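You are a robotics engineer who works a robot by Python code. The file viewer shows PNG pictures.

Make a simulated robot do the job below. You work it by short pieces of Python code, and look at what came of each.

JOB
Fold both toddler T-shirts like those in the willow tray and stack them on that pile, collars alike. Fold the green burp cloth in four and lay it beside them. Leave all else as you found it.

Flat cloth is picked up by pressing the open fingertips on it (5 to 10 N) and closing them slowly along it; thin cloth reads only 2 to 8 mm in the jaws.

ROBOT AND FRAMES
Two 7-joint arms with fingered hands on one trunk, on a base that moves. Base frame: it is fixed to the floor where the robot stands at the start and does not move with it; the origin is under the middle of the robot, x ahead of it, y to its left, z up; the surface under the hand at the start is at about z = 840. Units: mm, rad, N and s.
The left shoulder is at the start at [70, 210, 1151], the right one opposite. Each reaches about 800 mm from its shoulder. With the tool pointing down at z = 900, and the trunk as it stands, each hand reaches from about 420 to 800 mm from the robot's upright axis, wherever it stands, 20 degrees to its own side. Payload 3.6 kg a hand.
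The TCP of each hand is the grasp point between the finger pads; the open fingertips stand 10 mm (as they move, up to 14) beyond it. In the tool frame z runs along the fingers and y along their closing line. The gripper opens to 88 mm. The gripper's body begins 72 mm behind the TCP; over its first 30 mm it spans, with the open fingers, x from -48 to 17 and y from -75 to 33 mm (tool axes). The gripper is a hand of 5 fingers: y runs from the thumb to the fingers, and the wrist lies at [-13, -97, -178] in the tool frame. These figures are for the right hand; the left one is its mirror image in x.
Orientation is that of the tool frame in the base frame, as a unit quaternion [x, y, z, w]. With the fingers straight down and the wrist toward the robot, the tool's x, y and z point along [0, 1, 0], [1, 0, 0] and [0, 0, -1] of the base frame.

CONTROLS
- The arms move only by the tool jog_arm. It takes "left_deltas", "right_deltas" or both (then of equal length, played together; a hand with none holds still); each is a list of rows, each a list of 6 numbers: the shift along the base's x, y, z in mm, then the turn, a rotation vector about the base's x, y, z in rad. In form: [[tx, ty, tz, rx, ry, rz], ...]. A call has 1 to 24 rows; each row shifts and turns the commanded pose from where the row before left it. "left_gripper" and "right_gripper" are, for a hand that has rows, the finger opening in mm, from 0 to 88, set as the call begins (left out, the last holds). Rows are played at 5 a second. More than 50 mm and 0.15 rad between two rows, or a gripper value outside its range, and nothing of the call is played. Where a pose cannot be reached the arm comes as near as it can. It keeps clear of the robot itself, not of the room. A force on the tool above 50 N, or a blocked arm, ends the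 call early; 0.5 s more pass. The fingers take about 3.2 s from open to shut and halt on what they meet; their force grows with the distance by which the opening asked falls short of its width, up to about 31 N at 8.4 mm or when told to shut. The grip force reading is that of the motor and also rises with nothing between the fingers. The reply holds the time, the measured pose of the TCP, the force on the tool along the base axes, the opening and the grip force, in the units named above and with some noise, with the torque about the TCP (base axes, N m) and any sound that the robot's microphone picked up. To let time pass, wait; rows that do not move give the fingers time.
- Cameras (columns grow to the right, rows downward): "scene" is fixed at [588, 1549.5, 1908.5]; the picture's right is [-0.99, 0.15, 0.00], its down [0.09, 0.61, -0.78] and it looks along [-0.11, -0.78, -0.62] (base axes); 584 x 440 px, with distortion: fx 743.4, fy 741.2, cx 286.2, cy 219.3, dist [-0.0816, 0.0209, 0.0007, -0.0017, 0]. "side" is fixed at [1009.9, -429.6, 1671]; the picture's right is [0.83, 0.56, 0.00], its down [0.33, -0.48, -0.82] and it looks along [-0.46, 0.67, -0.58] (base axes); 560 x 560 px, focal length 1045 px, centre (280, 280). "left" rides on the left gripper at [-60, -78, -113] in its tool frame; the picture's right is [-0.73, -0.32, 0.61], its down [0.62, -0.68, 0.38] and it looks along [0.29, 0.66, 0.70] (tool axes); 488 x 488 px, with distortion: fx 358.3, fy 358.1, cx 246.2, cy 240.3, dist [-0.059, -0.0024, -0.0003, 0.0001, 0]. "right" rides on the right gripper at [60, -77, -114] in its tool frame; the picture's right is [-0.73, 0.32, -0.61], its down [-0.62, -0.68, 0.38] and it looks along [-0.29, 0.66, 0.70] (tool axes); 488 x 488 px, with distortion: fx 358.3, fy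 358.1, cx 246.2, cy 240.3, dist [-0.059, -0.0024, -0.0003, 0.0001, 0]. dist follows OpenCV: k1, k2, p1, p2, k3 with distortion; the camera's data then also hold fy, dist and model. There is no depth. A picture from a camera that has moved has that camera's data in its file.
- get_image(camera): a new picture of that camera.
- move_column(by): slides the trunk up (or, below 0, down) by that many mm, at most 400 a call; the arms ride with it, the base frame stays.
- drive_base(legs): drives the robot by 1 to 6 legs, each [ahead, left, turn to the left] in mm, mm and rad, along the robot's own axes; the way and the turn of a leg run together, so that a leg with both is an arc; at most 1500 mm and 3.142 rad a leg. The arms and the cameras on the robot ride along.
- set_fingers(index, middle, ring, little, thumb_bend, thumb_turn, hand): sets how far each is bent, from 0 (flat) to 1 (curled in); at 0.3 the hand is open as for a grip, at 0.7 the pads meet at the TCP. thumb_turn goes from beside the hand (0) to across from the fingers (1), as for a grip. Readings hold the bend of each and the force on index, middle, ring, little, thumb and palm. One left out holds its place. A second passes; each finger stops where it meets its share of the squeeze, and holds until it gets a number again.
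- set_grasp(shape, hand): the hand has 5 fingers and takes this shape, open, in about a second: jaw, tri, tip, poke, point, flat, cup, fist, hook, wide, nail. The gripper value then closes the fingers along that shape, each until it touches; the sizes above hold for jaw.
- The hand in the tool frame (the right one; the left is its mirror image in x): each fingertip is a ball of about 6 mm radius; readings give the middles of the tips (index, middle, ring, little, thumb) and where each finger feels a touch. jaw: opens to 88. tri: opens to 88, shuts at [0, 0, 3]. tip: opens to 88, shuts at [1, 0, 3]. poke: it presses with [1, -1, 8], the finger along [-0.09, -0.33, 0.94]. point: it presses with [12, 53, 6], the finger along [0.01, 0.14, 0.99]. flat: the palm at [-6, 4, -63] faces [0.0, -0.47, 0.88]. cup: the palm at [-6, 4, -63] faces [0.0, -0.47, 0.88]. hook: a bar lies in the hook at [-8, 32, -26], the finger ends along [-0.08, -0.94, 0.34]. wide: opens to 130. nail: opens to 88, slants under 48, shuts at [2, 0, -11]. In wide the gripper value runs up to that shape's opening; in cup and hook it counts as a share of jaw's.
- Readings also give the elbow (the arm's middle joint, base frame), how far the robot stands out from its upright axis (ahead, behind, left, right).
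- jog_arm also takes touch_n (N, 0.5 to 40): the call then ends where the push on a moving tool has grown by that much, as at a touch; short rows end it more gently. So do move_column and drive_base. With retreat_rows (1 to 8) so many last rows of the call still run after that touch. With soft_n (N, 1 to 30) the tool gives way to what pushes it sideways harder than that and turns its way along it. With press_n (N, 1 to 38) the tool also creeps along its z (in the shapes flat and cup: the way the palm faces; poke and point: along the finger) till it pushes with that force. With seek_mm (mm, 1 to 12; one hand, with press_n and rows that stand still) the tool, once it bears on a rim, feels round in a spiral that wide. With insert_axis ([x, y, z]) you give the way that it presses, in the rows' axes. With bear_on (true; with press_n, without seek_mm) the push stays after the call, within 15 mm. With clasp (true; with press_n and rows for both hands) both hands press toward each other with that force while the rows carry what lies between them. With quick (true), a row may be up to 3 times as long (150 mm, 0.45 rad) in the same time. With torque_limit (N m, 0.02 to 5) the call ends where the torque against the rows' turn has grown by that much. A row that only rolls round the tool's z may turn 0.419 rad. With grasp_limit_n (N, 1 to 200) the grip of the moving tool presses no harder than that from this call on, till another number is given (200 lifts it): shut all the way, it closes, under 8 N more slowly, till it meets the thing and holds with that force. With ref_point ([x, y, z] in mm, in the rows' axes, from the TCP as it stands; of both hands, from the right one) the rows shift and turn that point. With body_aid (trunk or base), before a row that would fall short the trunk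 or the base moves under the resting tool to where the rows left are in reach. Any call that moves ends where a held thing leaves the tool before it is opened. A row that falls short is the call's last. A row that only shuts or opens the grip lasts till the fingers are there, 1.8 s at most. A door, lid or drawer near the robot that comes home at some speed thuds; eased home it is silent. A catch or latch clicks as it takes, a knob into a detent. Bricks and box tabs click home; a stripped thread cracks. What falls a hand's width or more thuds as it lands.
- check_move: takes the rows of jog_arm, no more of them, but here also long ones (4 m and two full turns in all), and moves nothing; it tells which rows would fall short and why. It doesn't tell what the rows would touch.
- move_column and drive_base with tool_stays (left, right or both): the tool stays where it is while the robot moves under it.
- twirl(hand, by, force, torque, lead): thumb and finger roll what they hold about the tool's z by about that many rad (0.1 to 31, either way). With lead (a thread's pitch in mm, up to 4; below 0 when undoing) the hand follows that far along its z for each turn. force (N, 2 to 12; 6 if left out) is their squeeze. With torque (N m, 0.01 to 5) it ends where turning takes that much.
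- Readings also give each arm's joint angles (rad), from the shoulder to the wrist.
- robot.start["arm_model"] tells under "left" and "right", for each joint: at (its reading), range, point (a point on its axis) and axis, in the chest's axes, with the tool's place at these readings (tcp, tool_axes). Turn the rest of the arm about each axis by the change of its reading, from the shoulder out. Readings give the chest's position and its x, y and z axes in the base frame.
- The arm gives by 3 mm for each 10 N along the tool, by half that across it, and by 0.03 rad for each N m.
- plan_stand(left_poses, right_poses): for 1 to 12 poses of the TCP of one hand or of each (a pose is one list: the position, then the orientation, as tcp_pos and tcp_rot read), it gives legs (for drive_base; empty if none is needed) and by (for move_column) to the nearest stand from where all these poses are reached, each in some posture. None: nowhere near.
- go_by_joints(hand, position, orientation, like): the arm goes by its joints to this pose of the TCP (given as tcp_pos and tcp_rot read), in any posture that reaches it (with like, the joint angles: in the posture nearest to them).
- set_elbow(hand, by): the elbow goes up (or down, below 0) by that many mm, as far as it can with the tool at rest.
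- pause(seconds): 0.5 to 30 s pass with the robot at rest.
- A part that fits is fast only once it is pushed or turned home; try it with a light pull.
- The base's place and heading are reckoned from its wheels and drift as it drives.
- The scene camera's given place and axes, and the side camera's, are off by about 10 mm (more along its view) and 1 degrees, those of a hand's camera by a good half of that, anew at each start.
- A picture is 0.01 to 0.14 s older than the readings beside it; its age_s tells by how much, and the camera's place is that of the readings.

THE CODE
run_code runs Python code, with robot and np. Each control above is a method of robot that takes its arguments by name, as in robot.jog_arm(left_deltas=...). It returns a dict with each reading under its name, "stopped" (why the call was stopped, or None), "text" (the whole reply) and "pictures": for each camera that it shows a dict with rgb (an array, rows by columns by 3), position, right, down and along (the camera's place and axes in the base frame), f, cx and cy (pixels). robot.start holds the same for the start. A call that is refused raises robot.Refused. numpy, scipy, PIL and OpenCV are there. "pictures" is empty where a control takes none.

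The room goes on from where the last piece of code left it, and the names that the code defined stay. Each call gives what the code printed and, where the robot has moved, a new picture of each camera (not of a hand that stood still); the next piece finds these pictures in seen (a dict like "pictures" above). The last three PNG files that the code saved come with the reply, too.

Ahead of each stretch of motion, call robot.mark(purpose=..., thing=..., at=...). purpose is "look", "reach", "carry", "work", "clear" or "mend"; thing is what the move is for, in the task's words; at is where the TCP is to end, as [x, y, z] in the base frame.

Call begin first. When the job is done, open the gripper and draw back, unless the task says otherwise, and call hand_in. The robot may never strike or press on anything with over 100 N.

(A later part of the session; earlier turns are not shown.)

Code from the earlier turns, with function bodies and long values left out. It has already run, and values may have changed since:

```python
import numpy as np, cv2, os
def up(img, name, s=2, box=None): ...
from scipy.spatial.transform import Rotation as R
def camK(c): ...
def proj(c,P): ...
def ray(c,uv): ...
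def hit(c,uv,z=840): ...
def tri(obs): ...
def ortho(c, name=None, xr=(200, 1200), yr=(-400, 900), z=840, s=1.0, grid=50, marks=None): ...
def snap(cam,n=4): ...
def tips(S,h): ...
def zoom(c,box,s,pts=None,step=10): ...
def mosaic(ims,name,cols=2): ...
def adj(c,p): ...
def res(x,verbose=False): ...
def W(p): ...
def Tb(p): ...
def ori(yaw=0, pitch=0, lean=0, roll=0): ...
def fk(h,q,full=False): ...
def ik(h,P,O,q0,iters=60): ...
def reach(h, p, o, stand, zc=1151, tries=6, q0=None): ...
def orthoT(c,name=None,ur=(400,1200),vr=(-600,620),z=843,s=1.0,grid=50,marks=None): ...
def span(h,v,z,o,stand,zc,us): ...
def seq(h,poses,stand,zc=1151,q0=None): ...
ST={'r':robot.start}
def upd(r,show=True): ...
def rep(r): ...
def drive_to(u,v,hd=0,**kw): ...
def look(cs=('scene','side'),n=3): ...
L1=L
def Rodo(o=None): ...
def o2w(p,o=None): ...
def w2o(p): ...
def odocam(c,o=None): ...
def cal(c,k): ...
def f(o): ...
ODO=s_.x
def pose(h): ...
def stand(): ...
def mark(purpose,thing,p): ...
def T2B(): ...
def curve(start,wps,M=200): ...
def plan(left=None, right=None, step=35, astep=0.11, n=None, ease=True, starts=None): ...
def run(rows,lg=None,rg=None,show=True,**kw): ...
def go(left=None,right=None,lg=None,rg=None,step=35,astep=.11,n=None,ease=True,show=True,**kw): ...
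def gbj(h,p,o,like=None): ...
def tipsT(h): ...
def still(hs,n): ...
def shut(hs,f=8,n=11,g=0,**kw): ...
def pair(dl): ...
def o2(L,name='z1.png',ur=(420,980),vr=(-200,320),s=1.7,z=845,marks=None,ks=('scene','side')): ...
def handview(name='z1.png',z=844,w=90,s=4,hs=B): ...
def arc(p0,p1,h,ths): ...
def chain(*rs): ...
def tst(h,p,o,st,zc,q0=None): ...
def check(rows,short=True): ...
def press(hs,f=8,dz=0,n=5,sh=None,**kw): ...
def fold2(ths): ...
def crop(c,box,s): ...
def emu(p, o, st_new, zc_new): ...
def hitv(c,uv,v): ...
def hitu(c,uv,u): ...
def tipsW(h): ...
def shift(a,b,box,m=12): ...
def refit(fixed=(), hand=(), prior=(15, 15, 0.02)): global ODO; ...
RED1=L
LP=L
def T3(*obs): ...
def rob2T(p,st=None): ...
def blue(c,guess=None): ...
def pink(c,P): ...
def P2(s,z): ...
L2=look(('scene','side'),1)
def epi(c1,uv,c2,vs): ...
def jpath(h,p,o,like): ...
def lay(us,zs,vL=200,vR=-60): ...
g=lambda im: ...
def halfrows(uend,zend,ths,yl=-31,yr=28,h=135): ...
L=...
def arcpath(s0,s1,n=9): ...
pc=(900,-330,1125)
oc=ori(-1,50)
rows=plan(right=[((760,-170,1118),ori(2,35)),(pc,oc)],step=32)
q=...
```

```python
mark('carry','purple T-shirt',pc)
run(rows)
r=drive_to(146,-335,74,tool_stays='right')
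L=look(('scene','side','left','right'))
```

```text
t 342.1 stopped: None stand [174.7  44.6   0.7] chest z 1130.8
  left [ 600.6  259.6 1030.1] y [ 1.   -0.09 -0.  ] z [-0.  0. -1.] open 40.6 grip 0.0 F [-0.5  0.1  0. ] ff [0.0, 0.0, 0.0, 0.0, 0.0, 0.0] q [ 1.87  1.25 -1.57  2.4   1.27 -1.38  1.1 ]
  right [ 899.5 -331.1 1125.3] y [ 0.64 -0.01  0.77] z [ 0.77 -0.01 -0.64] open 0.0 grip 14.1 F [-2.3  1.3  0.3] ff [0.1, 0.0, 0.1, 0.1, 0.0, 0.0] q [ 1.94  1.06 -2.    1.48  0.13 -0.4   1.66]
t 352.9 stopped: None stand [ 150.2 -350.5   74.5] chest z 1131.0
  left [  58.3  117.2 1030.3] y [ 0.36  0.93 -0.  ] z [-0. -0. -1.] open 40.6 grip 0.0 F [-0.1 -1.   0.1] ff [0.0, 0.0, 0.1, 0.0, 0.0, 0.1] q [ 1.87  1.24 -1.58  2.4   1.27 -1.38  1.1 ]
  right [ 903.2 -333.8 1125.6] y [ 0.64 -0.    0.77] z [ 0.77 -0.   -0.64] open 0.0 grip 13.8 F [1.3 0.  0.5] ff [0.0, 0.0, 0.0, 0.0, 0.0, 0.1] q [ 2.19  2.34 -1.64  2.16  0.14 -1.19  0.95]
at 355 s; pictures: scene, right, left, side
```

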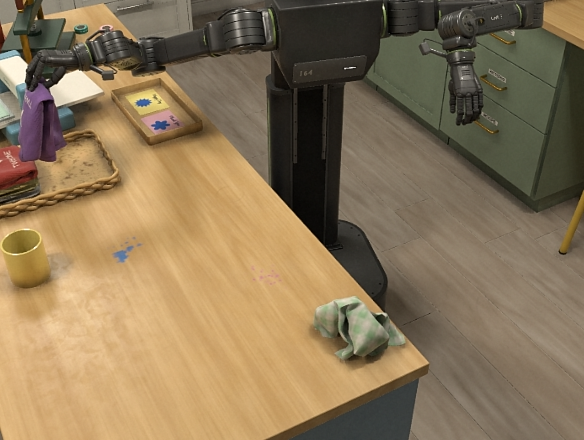

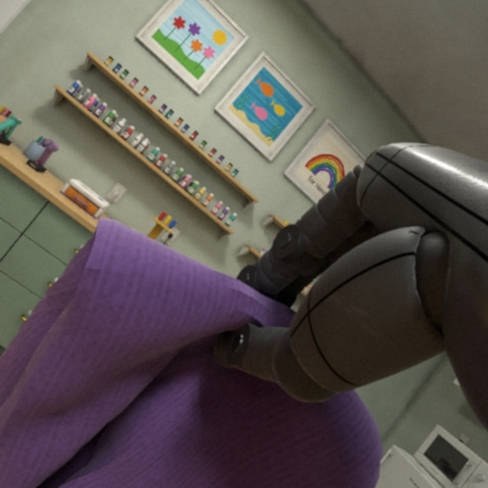

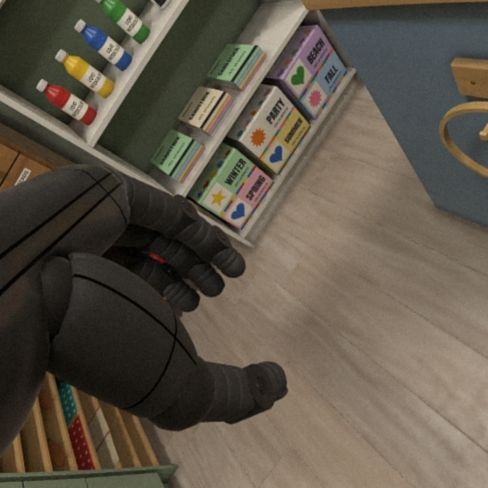

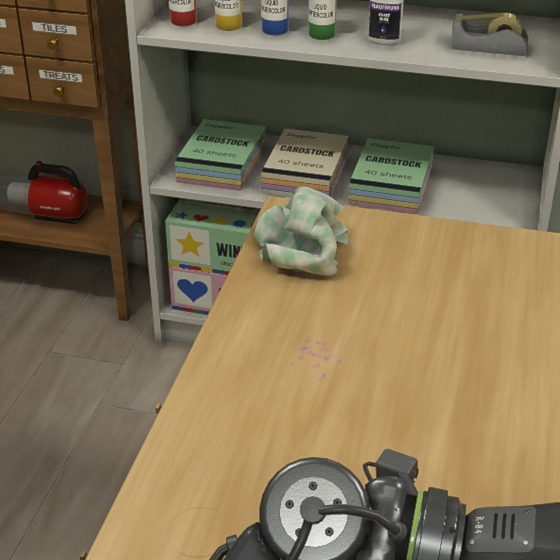

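```python
cs=L['scene']; cd=L['side']
tl=tips(ST['r'],'left'); tr=tips(ST['r'],'right')
pl=proj(cs,o2w(tl)); pr=proj(cs,o2w(tr)); print(pl.round(1),pr.round(1))
def campos(h):
    S=ST['r']; Rm=R.from_quat(S[h+'_tcp_rot']).as_matrix(); return np.array(S[h+'_tcp_pos'])+Rm@np.array([60,-77,-114] if h=='right' else [-60,-78,-113])
def toolpt(h,x):
    S=ST['r']; Rm=R.from_quat(S[h+'_tcp_rot']).as_matrix(); return np.array(S[h+'_tcp_pos'])+Rm@np.array(x,float)
pp=[campos('right'),toolpt('right',[-13,-97,-178])]
print(proj(cd,o2w(np.array(pp))).round(1),proj(cs,o2w(np.array(pp+[campos('left')]))).round(1))
mosaic([g(zoom(cs,(410,30,500,135),8,np.r_[pl,proj(cs,o2w(campos('left')))])),g(zoom(cs,(10,20,150,170),5.6,np.r_[pr,proj(cs,o2w(np.array(pp)))]))],'z1.png')
mosaic([g(zoom(cd,(240,430,560,560),4,proj(cd,o2w(np.array(pp)))))],'z2.png',1)
```

```text
[[451.7 120.6]
 [458.  120.4]
 [463.5 118.5]
 [469.9 114.6]
 [446.7 108.5]] [[28.6 86.3]
 [25.3 84.2]
 [25.5 80.9]
 [26.5 74.3]
 [32.7 88.9]]
[[430.4 498. ]
 [318.  538.8]] [[ 94.1  74.8]
 [108.7  45.8]
 [421.   55.9]]
at 355 s; pictures: z1.png, z2.png
```

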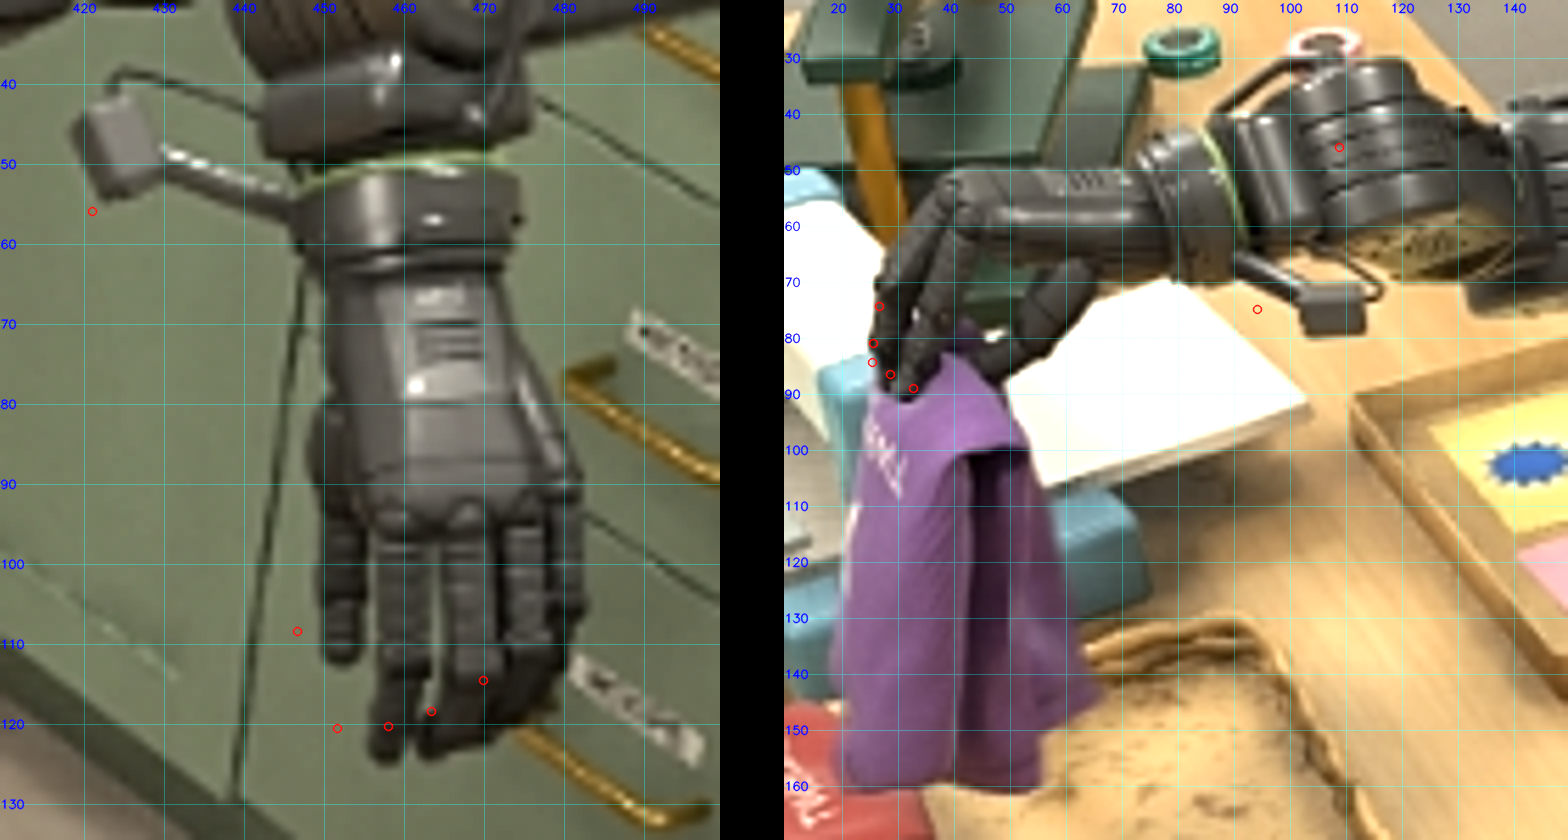

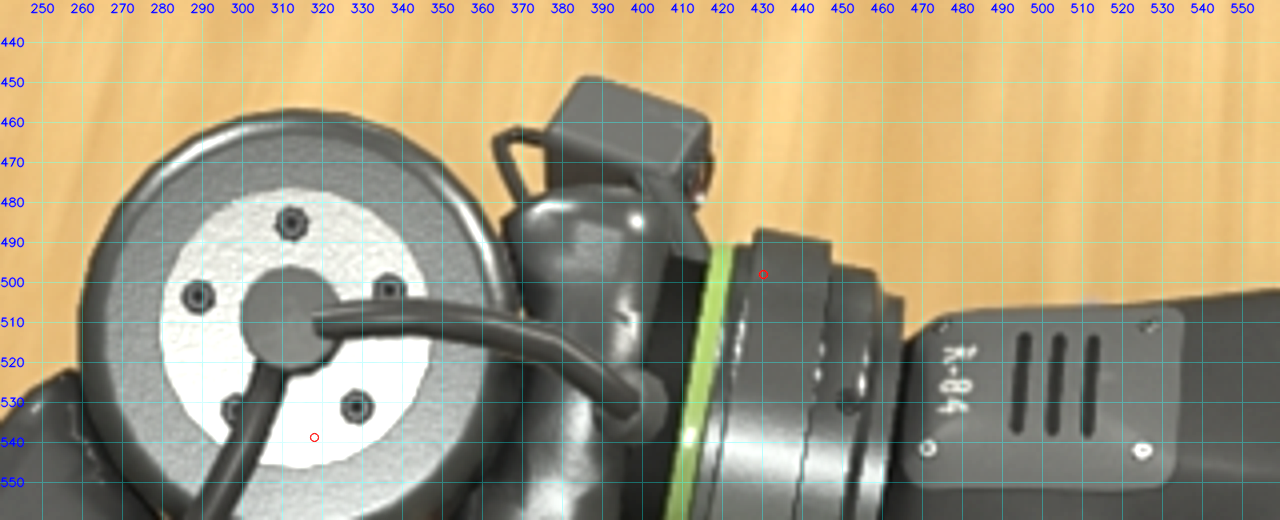

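```python
q=np.array(ST['r']['right_joint angles']); p_,o_,pts,ax=fk('right',q,True)
Rm=R.from_quat(ST['r']['right_tcp_rot']).as_matrix()
axt=o_.T@ax[5]; wt=o_.T@(pts[5]-p_); print(axt.round(2),wt.round(1))
sg=1 if (Rm@axt)[2]>0 else -1
cap=toolpt('right',wt+sg*axt*45)
ODO_prev=ODO.copy()
refit(fixed=[(cs,tl[4],(452,110.3)),(cs,tl[0],(457.7,122.7)),(cs,tl[1],(463.7,122.2)),(cd,cap,(312,509)),(cd,campos('right'),(413,474)),(cs,campos('right'),(101.5,75.5))])
print(pose('right')[0])
print(proj(cs,o2w(tr)).round(1))
```

```text
[-0.58  0.65 -0.49] [ -12.6  -96.8 -177.9]
ODO [-13.958   -8.2165   0.0433] [ 2.2 -3.8  2.  -4.2  2.4 -3.9 -8.5 -4.2 11.7  4.  -1.5  2.6 -0.7  0.3
  0.8] stand [ 142.5 -342.5   75.4]
[ 895.10115809 -313.49183237 1125.6       ]
[[34.5 89.2]
 [31.1 87.1]
 [31.1 83.7]
 [32.  77.1]
 [38.6 91.7]]
at 355 s; pictures: none, as the robot has not moved
```

```python
print('left edge',hitv(cs,[(20,159),(40,160),(55,160),(42,101),(54,100)],-243).round())
print('mid',hitv(cs,[(19,137),(66,143)],-314).round(),'right',hitv(cs,[(66,143)],-386).round())
print('red left edge',hitv(cs,[(0,189),(20,182),(33,178),(37,172),(34,169),(15,171),(0,173)],-312).round())
print('red right top edge',hitv(cs,[(0,148),(12,145),(17,146)],-455).round())
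print(type(LP),list(LP.keys()) if isinstance(LP,dict) else '',type(RED1),type(L2),type(L1))
import glob,os; print(sorted(glob.glob('*.png'),key=os.path.getmtime)[-40:])
```

```text
left edge [[ 971. -243. 1000.]
 [ 929. -243.  983.]
 [ 897. -243.  972.]
 [ 895. -243. 1124.]
 [ 870. -243. 1120.]]
mid [[ 953. -314. 1013.]
 [ 852. -314.  964.]] right [[ 840. -386.  920.]]
red left edge [[1025. -312.  893.]
 [ 977. -312.  896.]
 [ 946. -312.  897.]
 [ 934. -312.  910.]
 [ 939. -312.  920.]
 [ 982. -312.  929.]
 [1015. -312.  936.]]
red right top edge [[ 989. -455.  915.]
 [ 959. -455.  914.]
 [ 948. -455.  908.]]
<class 'dict'> ['scene', 'side'] <class 'dict'> <class 'dict'> <class 'dict'>
['scene.png', 'right.png', 'side.png', 'o_scene.png', 'o_right.png', 'o_ls.png', 'z3.png', 'z1.png', 'z2.png']
at 355 s; pictures: none, as the robot has not moved
```

```python
wA=[((990,-372,1128),ori(-1,54)),((1100,-384,1122),ori(-1,59)),((1146,-384,1092),ori(-1,60)),((1144,-384,1060),ori(-1,60))]
wB=[((1106,-384,1048),ori(-1,58)),((1060,-385,1029),ori(-1,55)),((1007,-385,996),ori(-1,51)),((970,-385,967),ori(-1,48)),((945,-385,943),ori(-1,45))]
rowsAB=plan(right=wA+wB,step=24)
check(rowsAB)
rA=plan(right=wA[:1],step=24); check(rA)
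```

```text
rows 26 every row is in reach
rows 7 every row is in reach
at 355 s; pictures: scene, side
```

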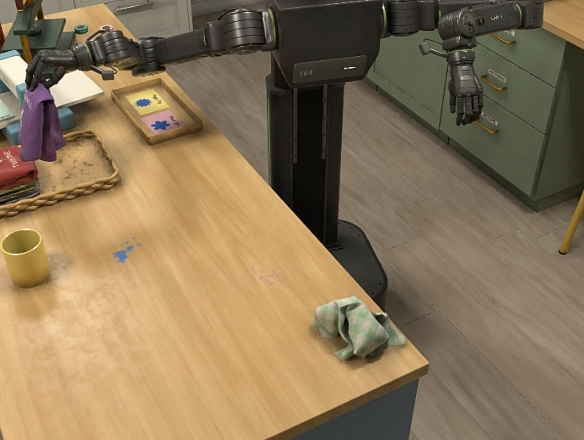

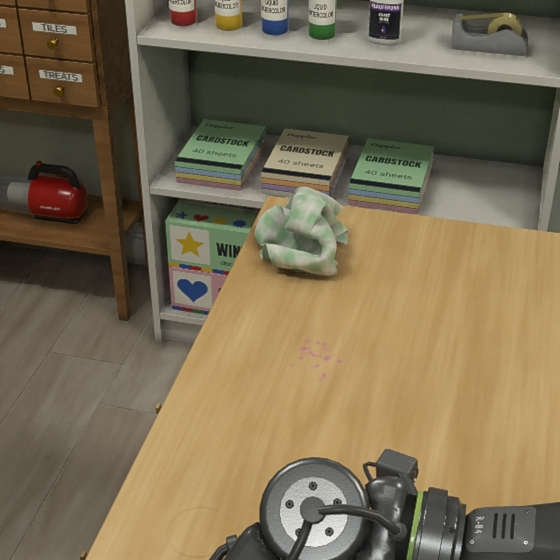

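```python
rows=plan(right=wA+wB[:4],step=22)
if check(rows):
    mark('carry','purple T-shirt',wB[3][0])
    run(rows)
    L=look(('scene','side','right'))
    mosaic([g(zoom(L['scene'],(0,90,130,225),7)),crop(L['right'],(0,0,488,488),1.936)],'z1.png')
```

```text
rows 27 every row is in reach
t 363.6 stopped: None stand [ 142.4 -342.4   75.3] chest z 1131.0
  left [  43.1  123.5 1030.4] y [ 0.34  0.94 -0.  ] z [-0. -0. -1.] open 40.6 grip 0.0 F [ 0.2 -0.6 -0.2] ff [0.0, 0.0, 0.0, 0.0, 0.1, 0.1] q [ 1.87  1.24 -1.58  2.4   1.27 -1.38  1.1 ]
  right [ 968.4 -385.1  967.6] y [ 0.67 -0.02  0.75] z [ 0.75 -0.01 -0.67] open 0.0 grip 14.0 F [2.3 0.3 1.1] ff [0.1, 0.0, 0.0, 0.1, 0.0, 0.1] q [ 2.22  2.48 -1.94  1.75 -0.18 -0.7   1.24]
at 364 s; pictures: scene, right, side, z1.png
```

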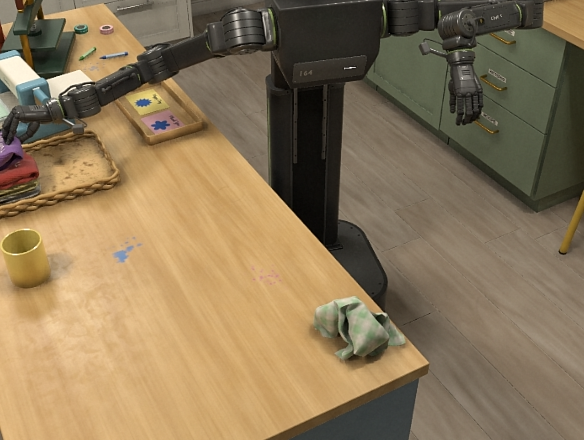

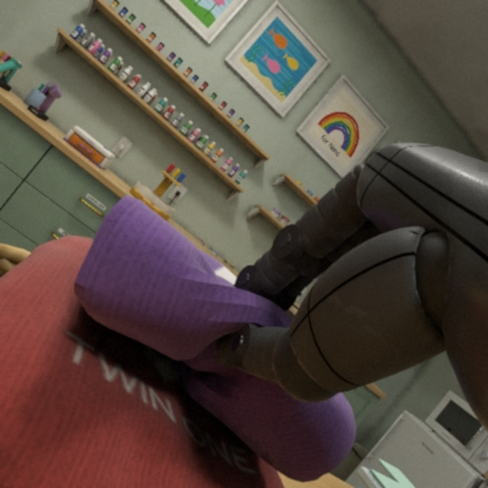

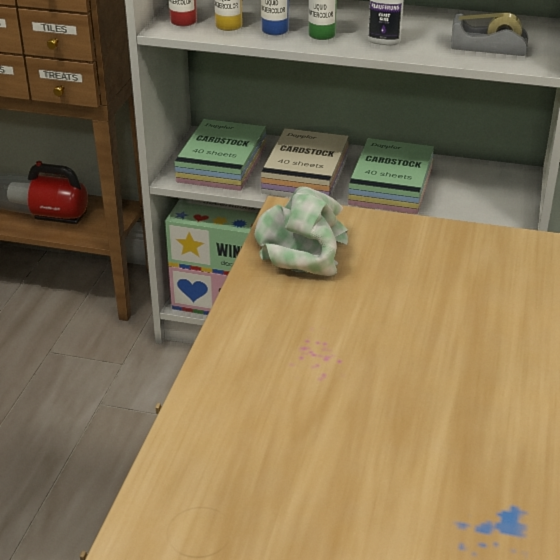

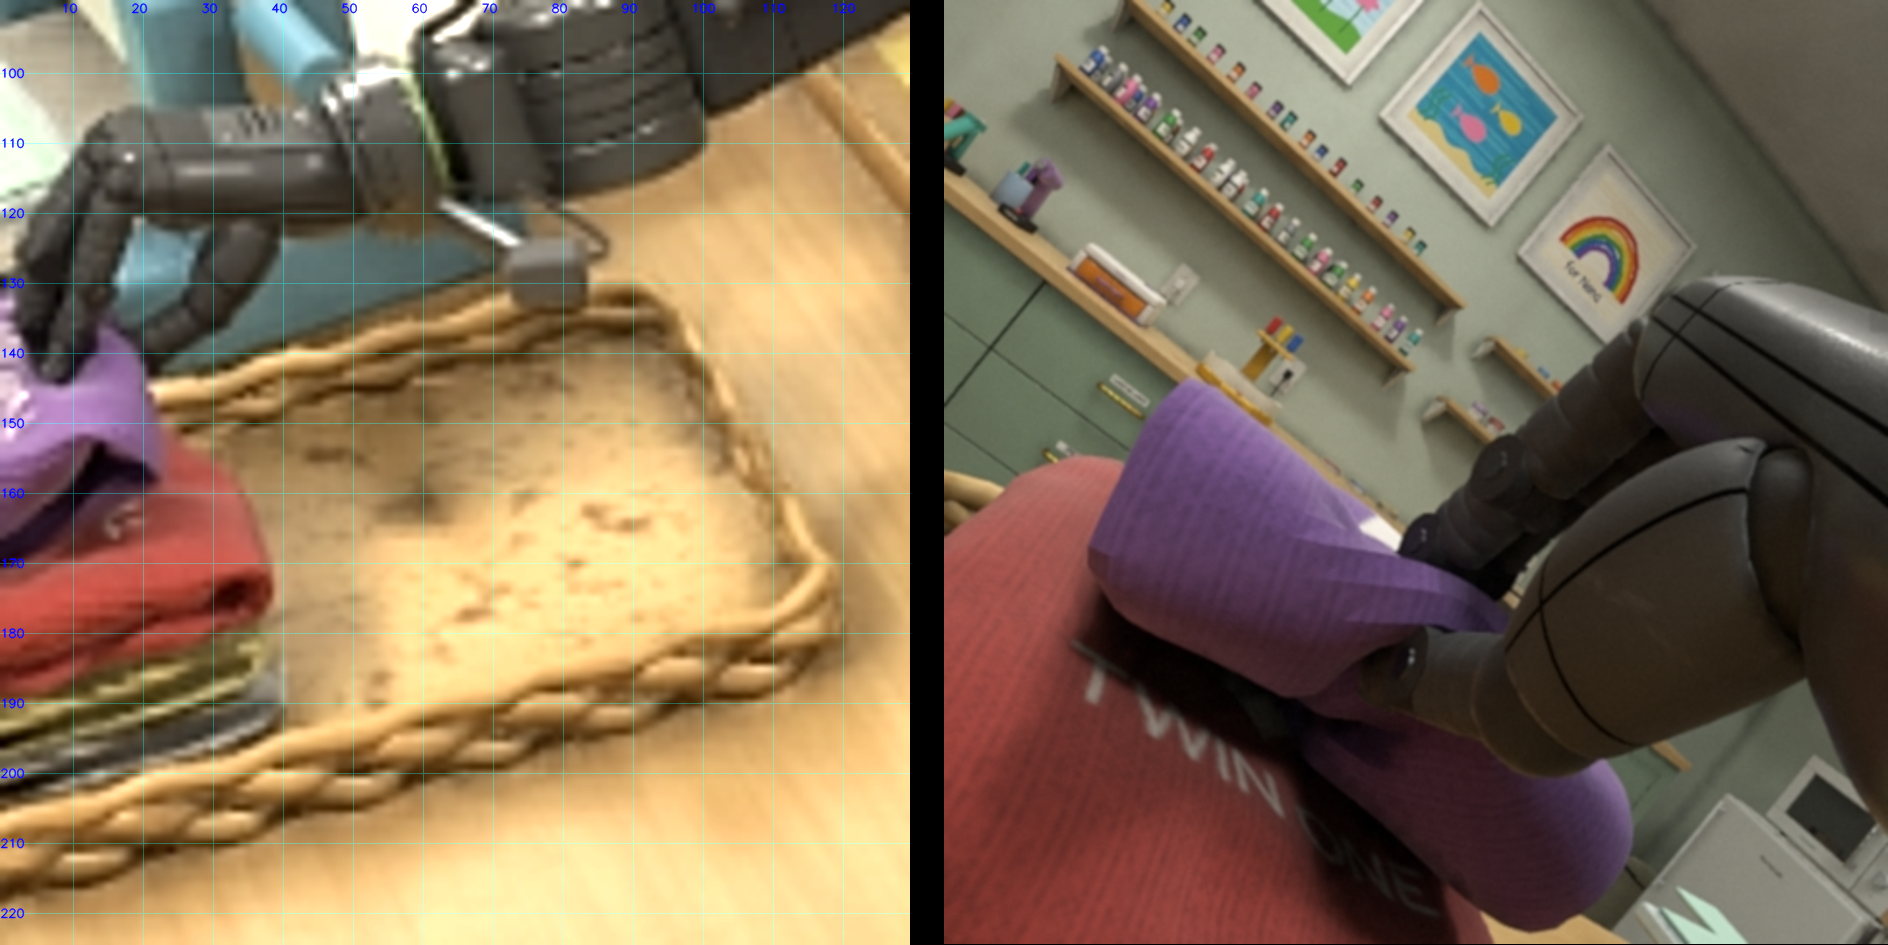

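```python
cs=L['scene'];cr=L['right']
print('purple L lower',T3((cs,(22,158.5)),(cr,(76,288))),'upper',T3((cs,(12,152)),(cr,(127,197))))
print('T of TWIN',T3((cs,(17,165)),(cr,(78,355))))
print('red left far edge',Tb(hit(cr,[(0,278),(30,255),(55,238),(85,237)],915)).round())
print('purple right',hitu(cr,[(355,430),(340,400),(310,481)],975).round(),'red right',Tb(hit(cr,[(280,475),(285,488)],912)).round())
print('text',Tb(hit(cr,[(72,340),(255,470)],925)).round())
```

```text
purple L lower ([957.0, -328.0, 944.0], [2.4, 2.4]) upper ([976.0, -321.0, 974.0], [1.1, 1.1])
T of TWIN ([969.0, -344.0, 920.0], [3.1, 3.1])
red left far edge [[ 991. -303.  915.]
 [1031. -302.  915.]
 [1079. -302.  915.]
 [1127. -315.  915.]]
purple right [[ 975. -474.  953.]
 [ 975. -454.  960.]
 [ 975. -474.  918.]] red right [[ 978. -459.  912.]
 [ 969. -458.  912.]]
text [[ 961. -337.  925.]
 [ 948. -418.  925.]]
at 364 s; pictures: none, as the robot has not moved
```

```python
pe=(944,-376,943); oe=ori(0,45)
rows=plan(right=[(pe,oe)],step=10)
r1=plan(right=[((940,-376,947),oe)],n=5,ease=False,starts={'right':(np.array(pe,float),oe)})
r2=plan(right=[((912,-377,958),ori(0,43)),((878,-385,1015),ori(0,28)),((865,-398,1080),ori(0,8))],step=26,ease=True,starts={'right':(np.array([940,-376,947.]),oe)})
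if check(chain(rows,r1,r2)):
    mark('carry','purple T-shirt',pe)
    run(rows)
    mark('clear','purple T-shirt',(865,-398,1080))
    run(chain(r1,r2),rg=32)
    L=look(('scene','side','right'))
    mosaic([g(zoom(L['scene'],(0,90,130,225),7)),crop(L['right'],(0,0,488,488),1.936)],'z1.png')
```

```text
rows 21 every row is in reach
t 365.4 stopped: None stand [ 142.4 -342.4   75.3] chest z 1131.3
  left [  43.1  123.5 1030.5] y [ 0.34  0.94 -0.  ] z [-0. -0. -1.] open 40.6 grip 0.0 F [ 0.4 -0.9 -0.1] ff [0.0, 0.0, 0.0, 0.1, 0.0, 0.0] q [ 1.87  1.24 -1.58  2.4   1.27 -1.38  1.1 ]
  right [ 944.2 -375.8  942.5] y [0.71 0.   0.7 ] z [ 0.7   0.   -0.71] open 0.0 grip 14.0 F [ 1.6 -0.6  1. ] ff [0.0, 0.0, 0.0, 0.0, 0.1, 0.0] q [ 2.09  2.49 -2.    1.83 -0.19 -0.75  1.39]
t 369.0 stopped: None stand [ 142.4 -342.4   75.3] chest z 1131.1
  left [  42.8  123.4 1030.4] y [ 0.34  0.94 -0.  ] z [-0. -0. -1.] open 40.6 grip 0.1 F [ 0.3 -0.6 -0.1] ff [0.0, 0.0, 0.0, 0.0, 0.0, 0.1] q [ 1.87  1.24 -1.58  2.4   1.27 -1.38  1.1 ]
  right [ 864.4 -397.8 1079.5] y [0.99 0.   0.13] z [ 0.13  0.   -0.99] open 32.4 grip 0.2 F [-0.1 -0.1  0.7] ff [0.0, 0.0, 0.1, 0.0, 0.0, 0.0] q [ 1.36  2.46 -1.21  1.86  1.24 -1.18  0.83]
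at 369 s; pictures: scene, right, side, z1.png
```

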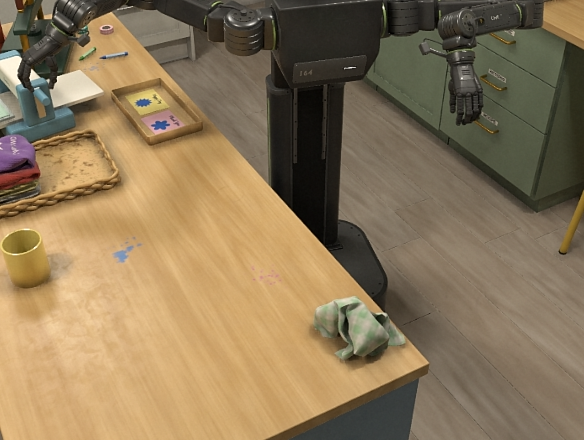

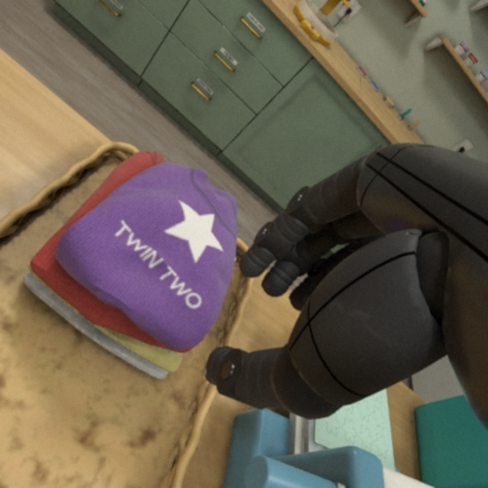

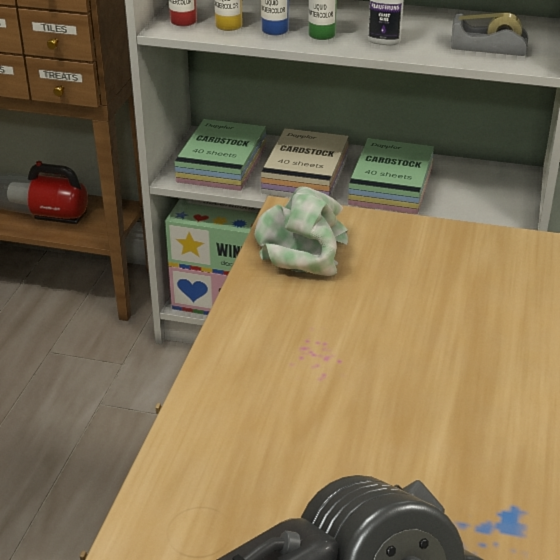

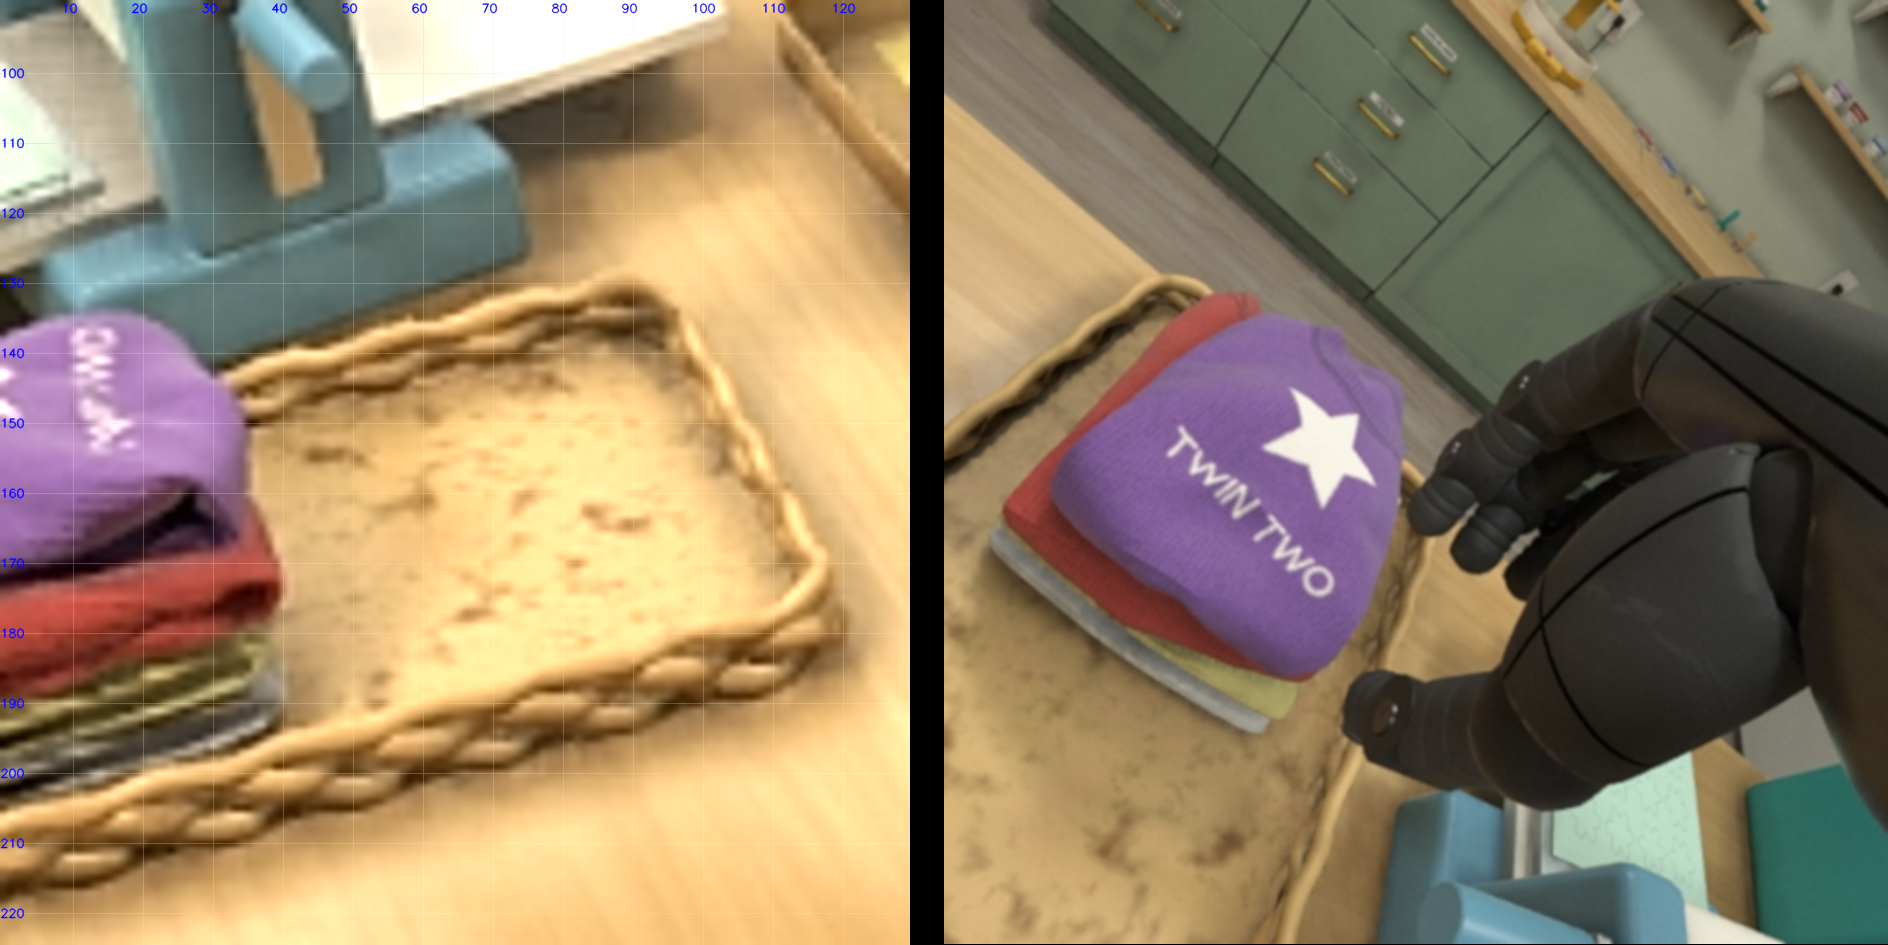

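```python
cs=L['scene'];cr=L['right']; PILE2=L
mosaic([orthoT(cr,None,(880,1180),(-540,-240),z,2.1,20) for z in (885,915,940)],'z1.png',3)
print('T',T3((cs,(16,153.5)),(cr,(120,228))),'O',T3((cs,(12.5,137.5)),(cr,(196,303))),'star tip',T3((cs,(2,148)),(cr,(164,231))))
mosaic([crop(cr,(10,130,260,390),4)],'z2.png',1)
```

```text
T ([965.0, -340.0, 956.0], [1.7, 1.7]) O ([955.0, -425.0, 951.0], [1.3, 1.3]) star tip ([989.0, -370.0, 961.0], [3.3, 3.3])
at 369 s; pictures: z1.png, z2.png
```

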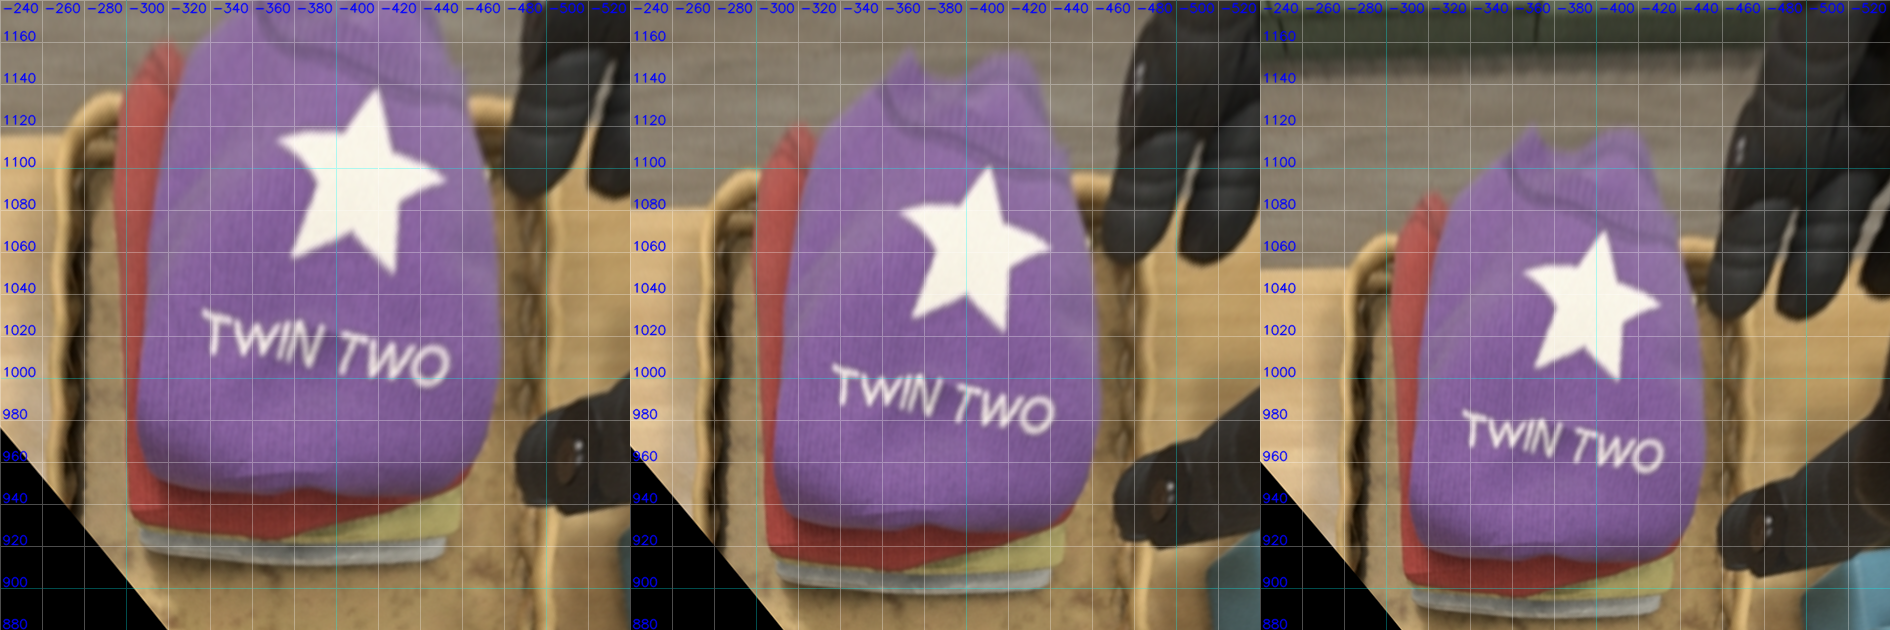

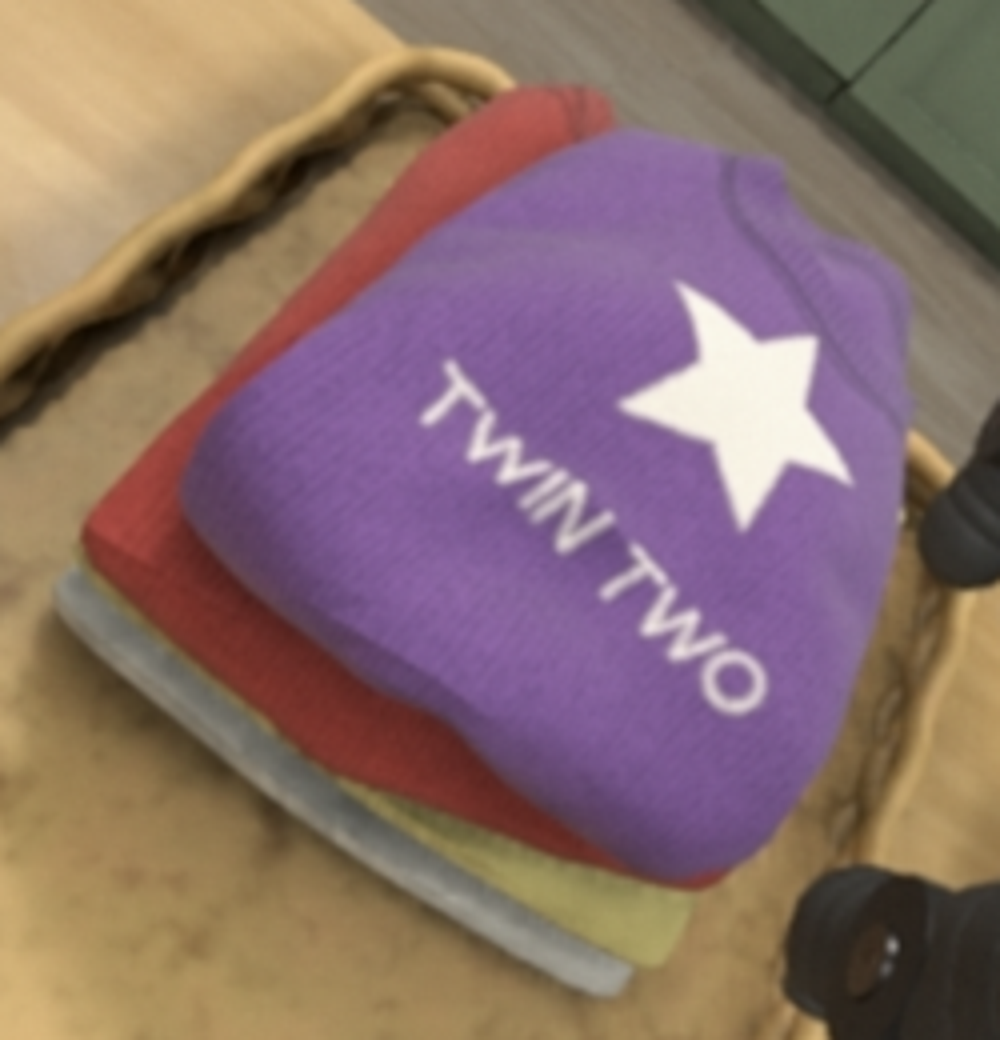

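```python
oF=ori(0,28)
rows=plan(right=[((935,-384,1010),ori(0,22)),((1000,-373,945),oF),((1000,-373,880),oF)],step=30)
check(rows)
print(tst('right',(1000,-373,880),oF,stand(),1131))
```

```text
rows 12 every row is in reach
0/q4=1.42,q6=-0.62
at 369 s; pictures: scene, side
```

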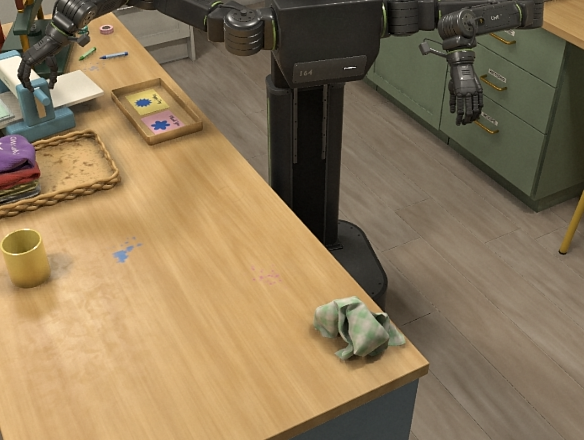

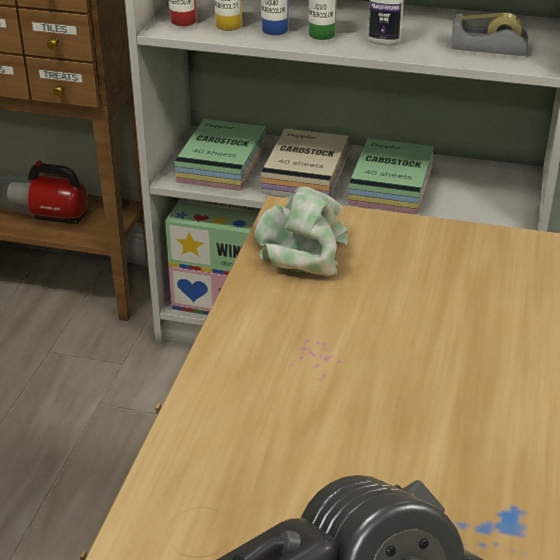

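```python
mark('reach','stack of T-shirts',(1000,-373,930))
upd(robot.set_grasp(shape='flat',hand='right'),False)
go(right=[((940,-383,1005),ori(0,22)),((1000,-373,930),oF)],step=32)
print(tipsT('right').round(), Tb(o2w(toolpt('right',[-6,4,-63]))).round(), Tb(o2w(campos('right'))).round())
L=look(('scene','right')); mosaic([g(zoom(L['scene'],(0,90,130,225),7)),crop(L['right'],(0,0,488,488),1.936)],'z1.png')
```

```text
t 372.3 stopped: None stand [ 142.4 -342.4   75.3] chest z 1131.6
  left [  43.2  123.6 1030.4] y [ 0.34  0.94 -0.  ] z [-0. -0. -1.] open 40.6 grip 0.0 F [ 0.3 -0.6 -0.2] ff [0.1, 0.0, 0.0, 0.0, 0.0, 0.1] q [ 1.86  1.24 -1.58  2.4   1.27 -1.38  1.1 ]
  right [1000.2 -372.6  929.9] y [0.88 0.   0.47] z [ 0.47  0.   -0.88] open 0.0 grip 0.0 F [ 0.9 -0.   1.3] ff [0.1, 0.0, 0.0, 0.0, 0.1, 0.0] q [ 1.74  2.17 -1.88  1.5   0.39 -0.67  1.31]
[[1061. -363.  981.]
 [1071. -381.  986.]
 [1063. -401.  987.]
 [1042. -418.  983.]
 [1024. -338.  987.]] [ 974. -379.  987.] [ 879. -313.  995.]
at 372 s; pictures: scene, right, side, z1.png
```

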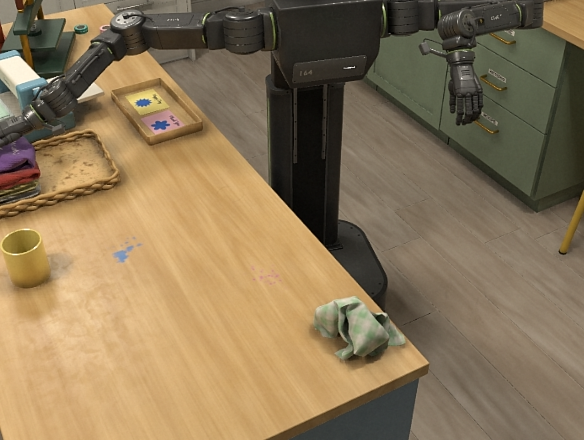

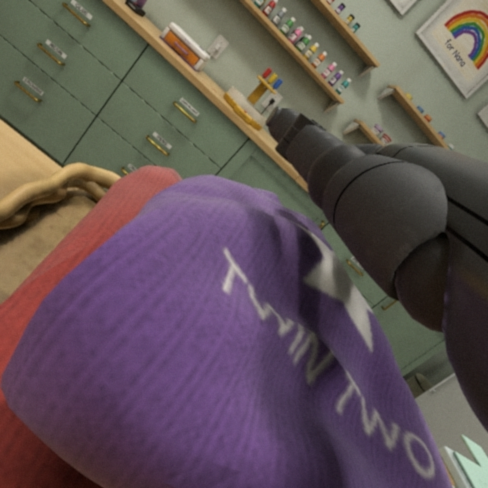

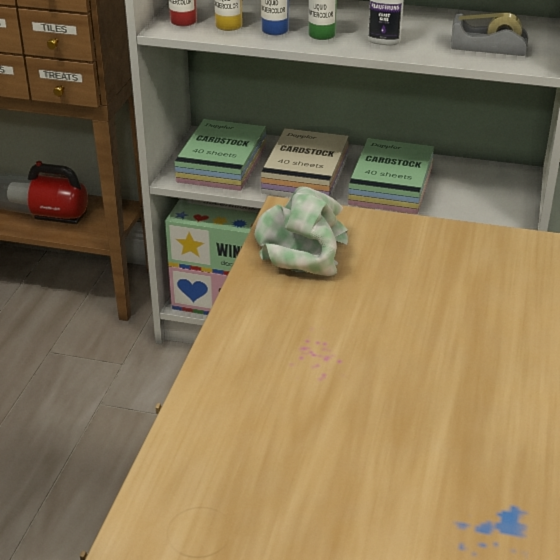

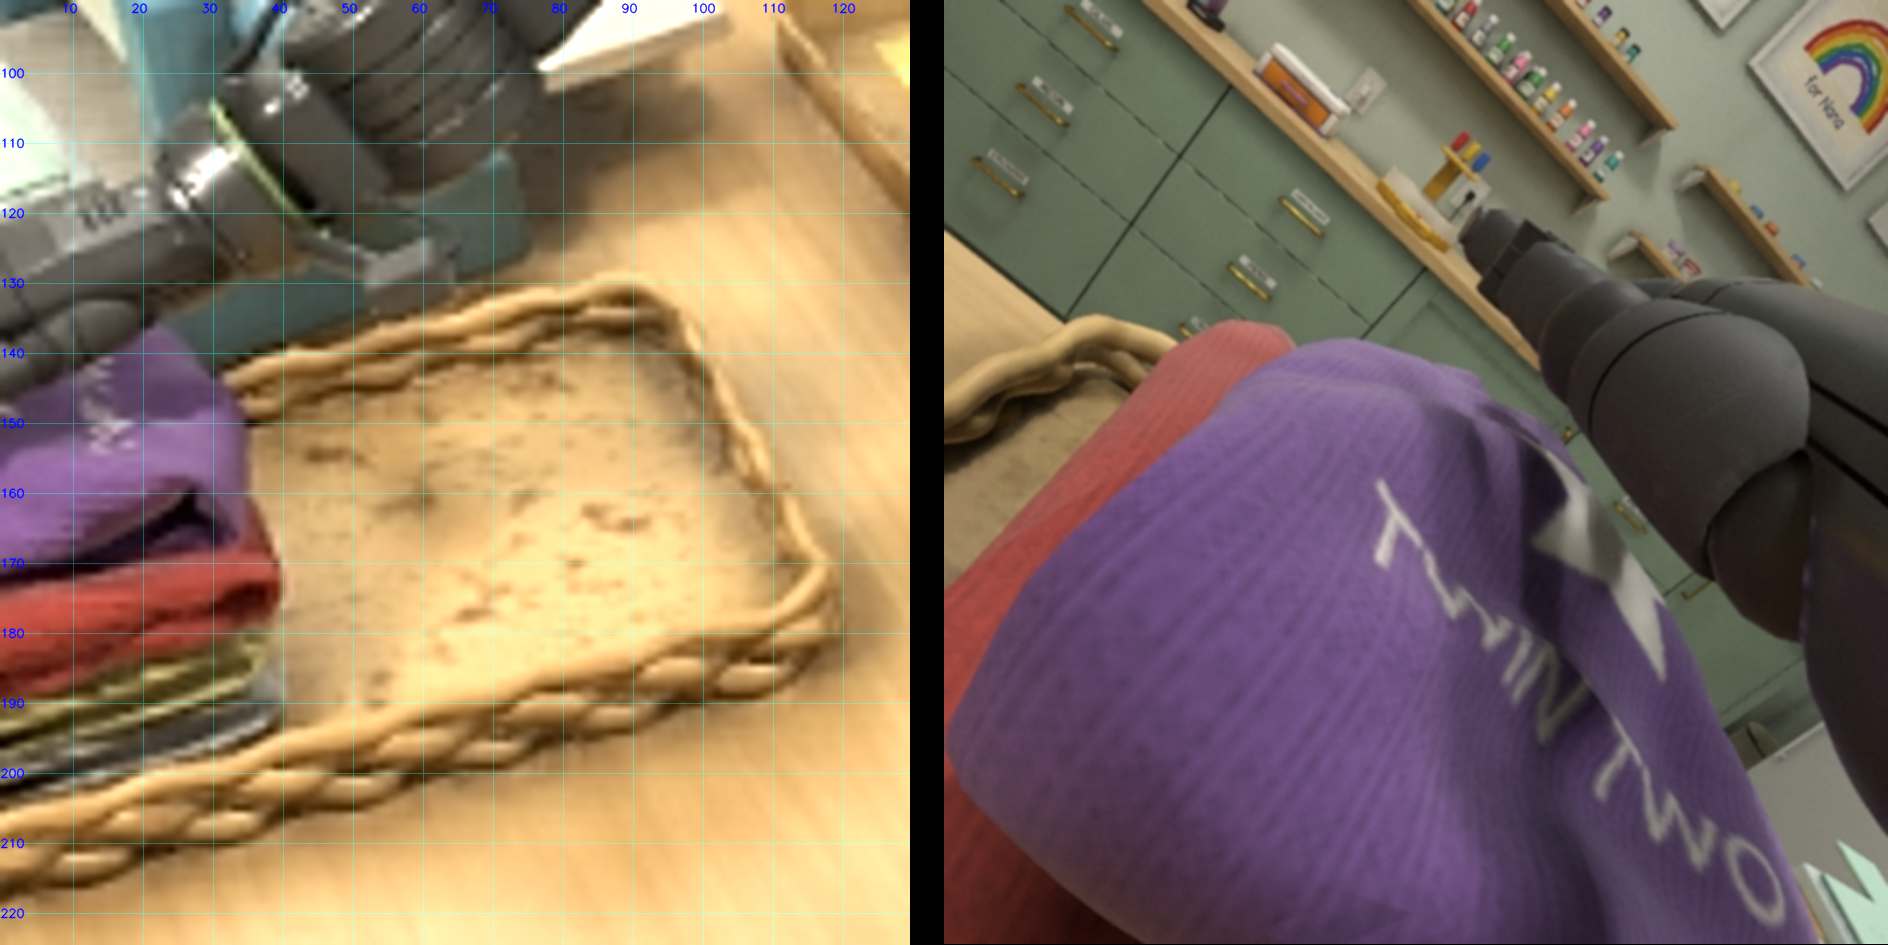

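```python
mark('work','stack of T-shirts',(1000,-373,868))
go(right=[((1000,-373,862),oF)],n=12,ease=False,touch_n=8)
L=look(('scene','right')); mosaic([g(zoom(L['scene'],(0,90,130,225),7)),crop(L['right'],(0,0,488,488),1.936)],'z1.png')
```

```text
t 376.2 stopped: stopped in row 12 (right hand): the force on the tool changed by as much as was asked; the commanded pose now lies on the row's line, as far along as the tool got stand [ 142.4 -342.4   75.3] chest z 1131.6
  left [  42.   123.5 1030.2] y [ 0.34  0.94 -0.  ] z [-0. -0. -1.] open 40.6 grip 0.1 F [ 0.4 -0.9  0. ] ff [0.0, 0.0, 0.1, 0.0, 0.0, 0.0] q [ 1.86  1.24 -1.58  2.4   1.27 -1.38  1.1 ]
  right [ 999.6 -371.8  867.6] y [0.88 0.   0.47] z [ 0.47  0.   -0.88] open 0.0 grip 0.2 F [ 0.3 -0.3  7.1] ff [0.1, 0.1, 0.0, 0.0, 0.0, 0.1] q [ 1.91  2.16 -2.13  1.41  0.19 -0.61  1.47]
at 377 s; pictures: scene, right, side, z1.png
```

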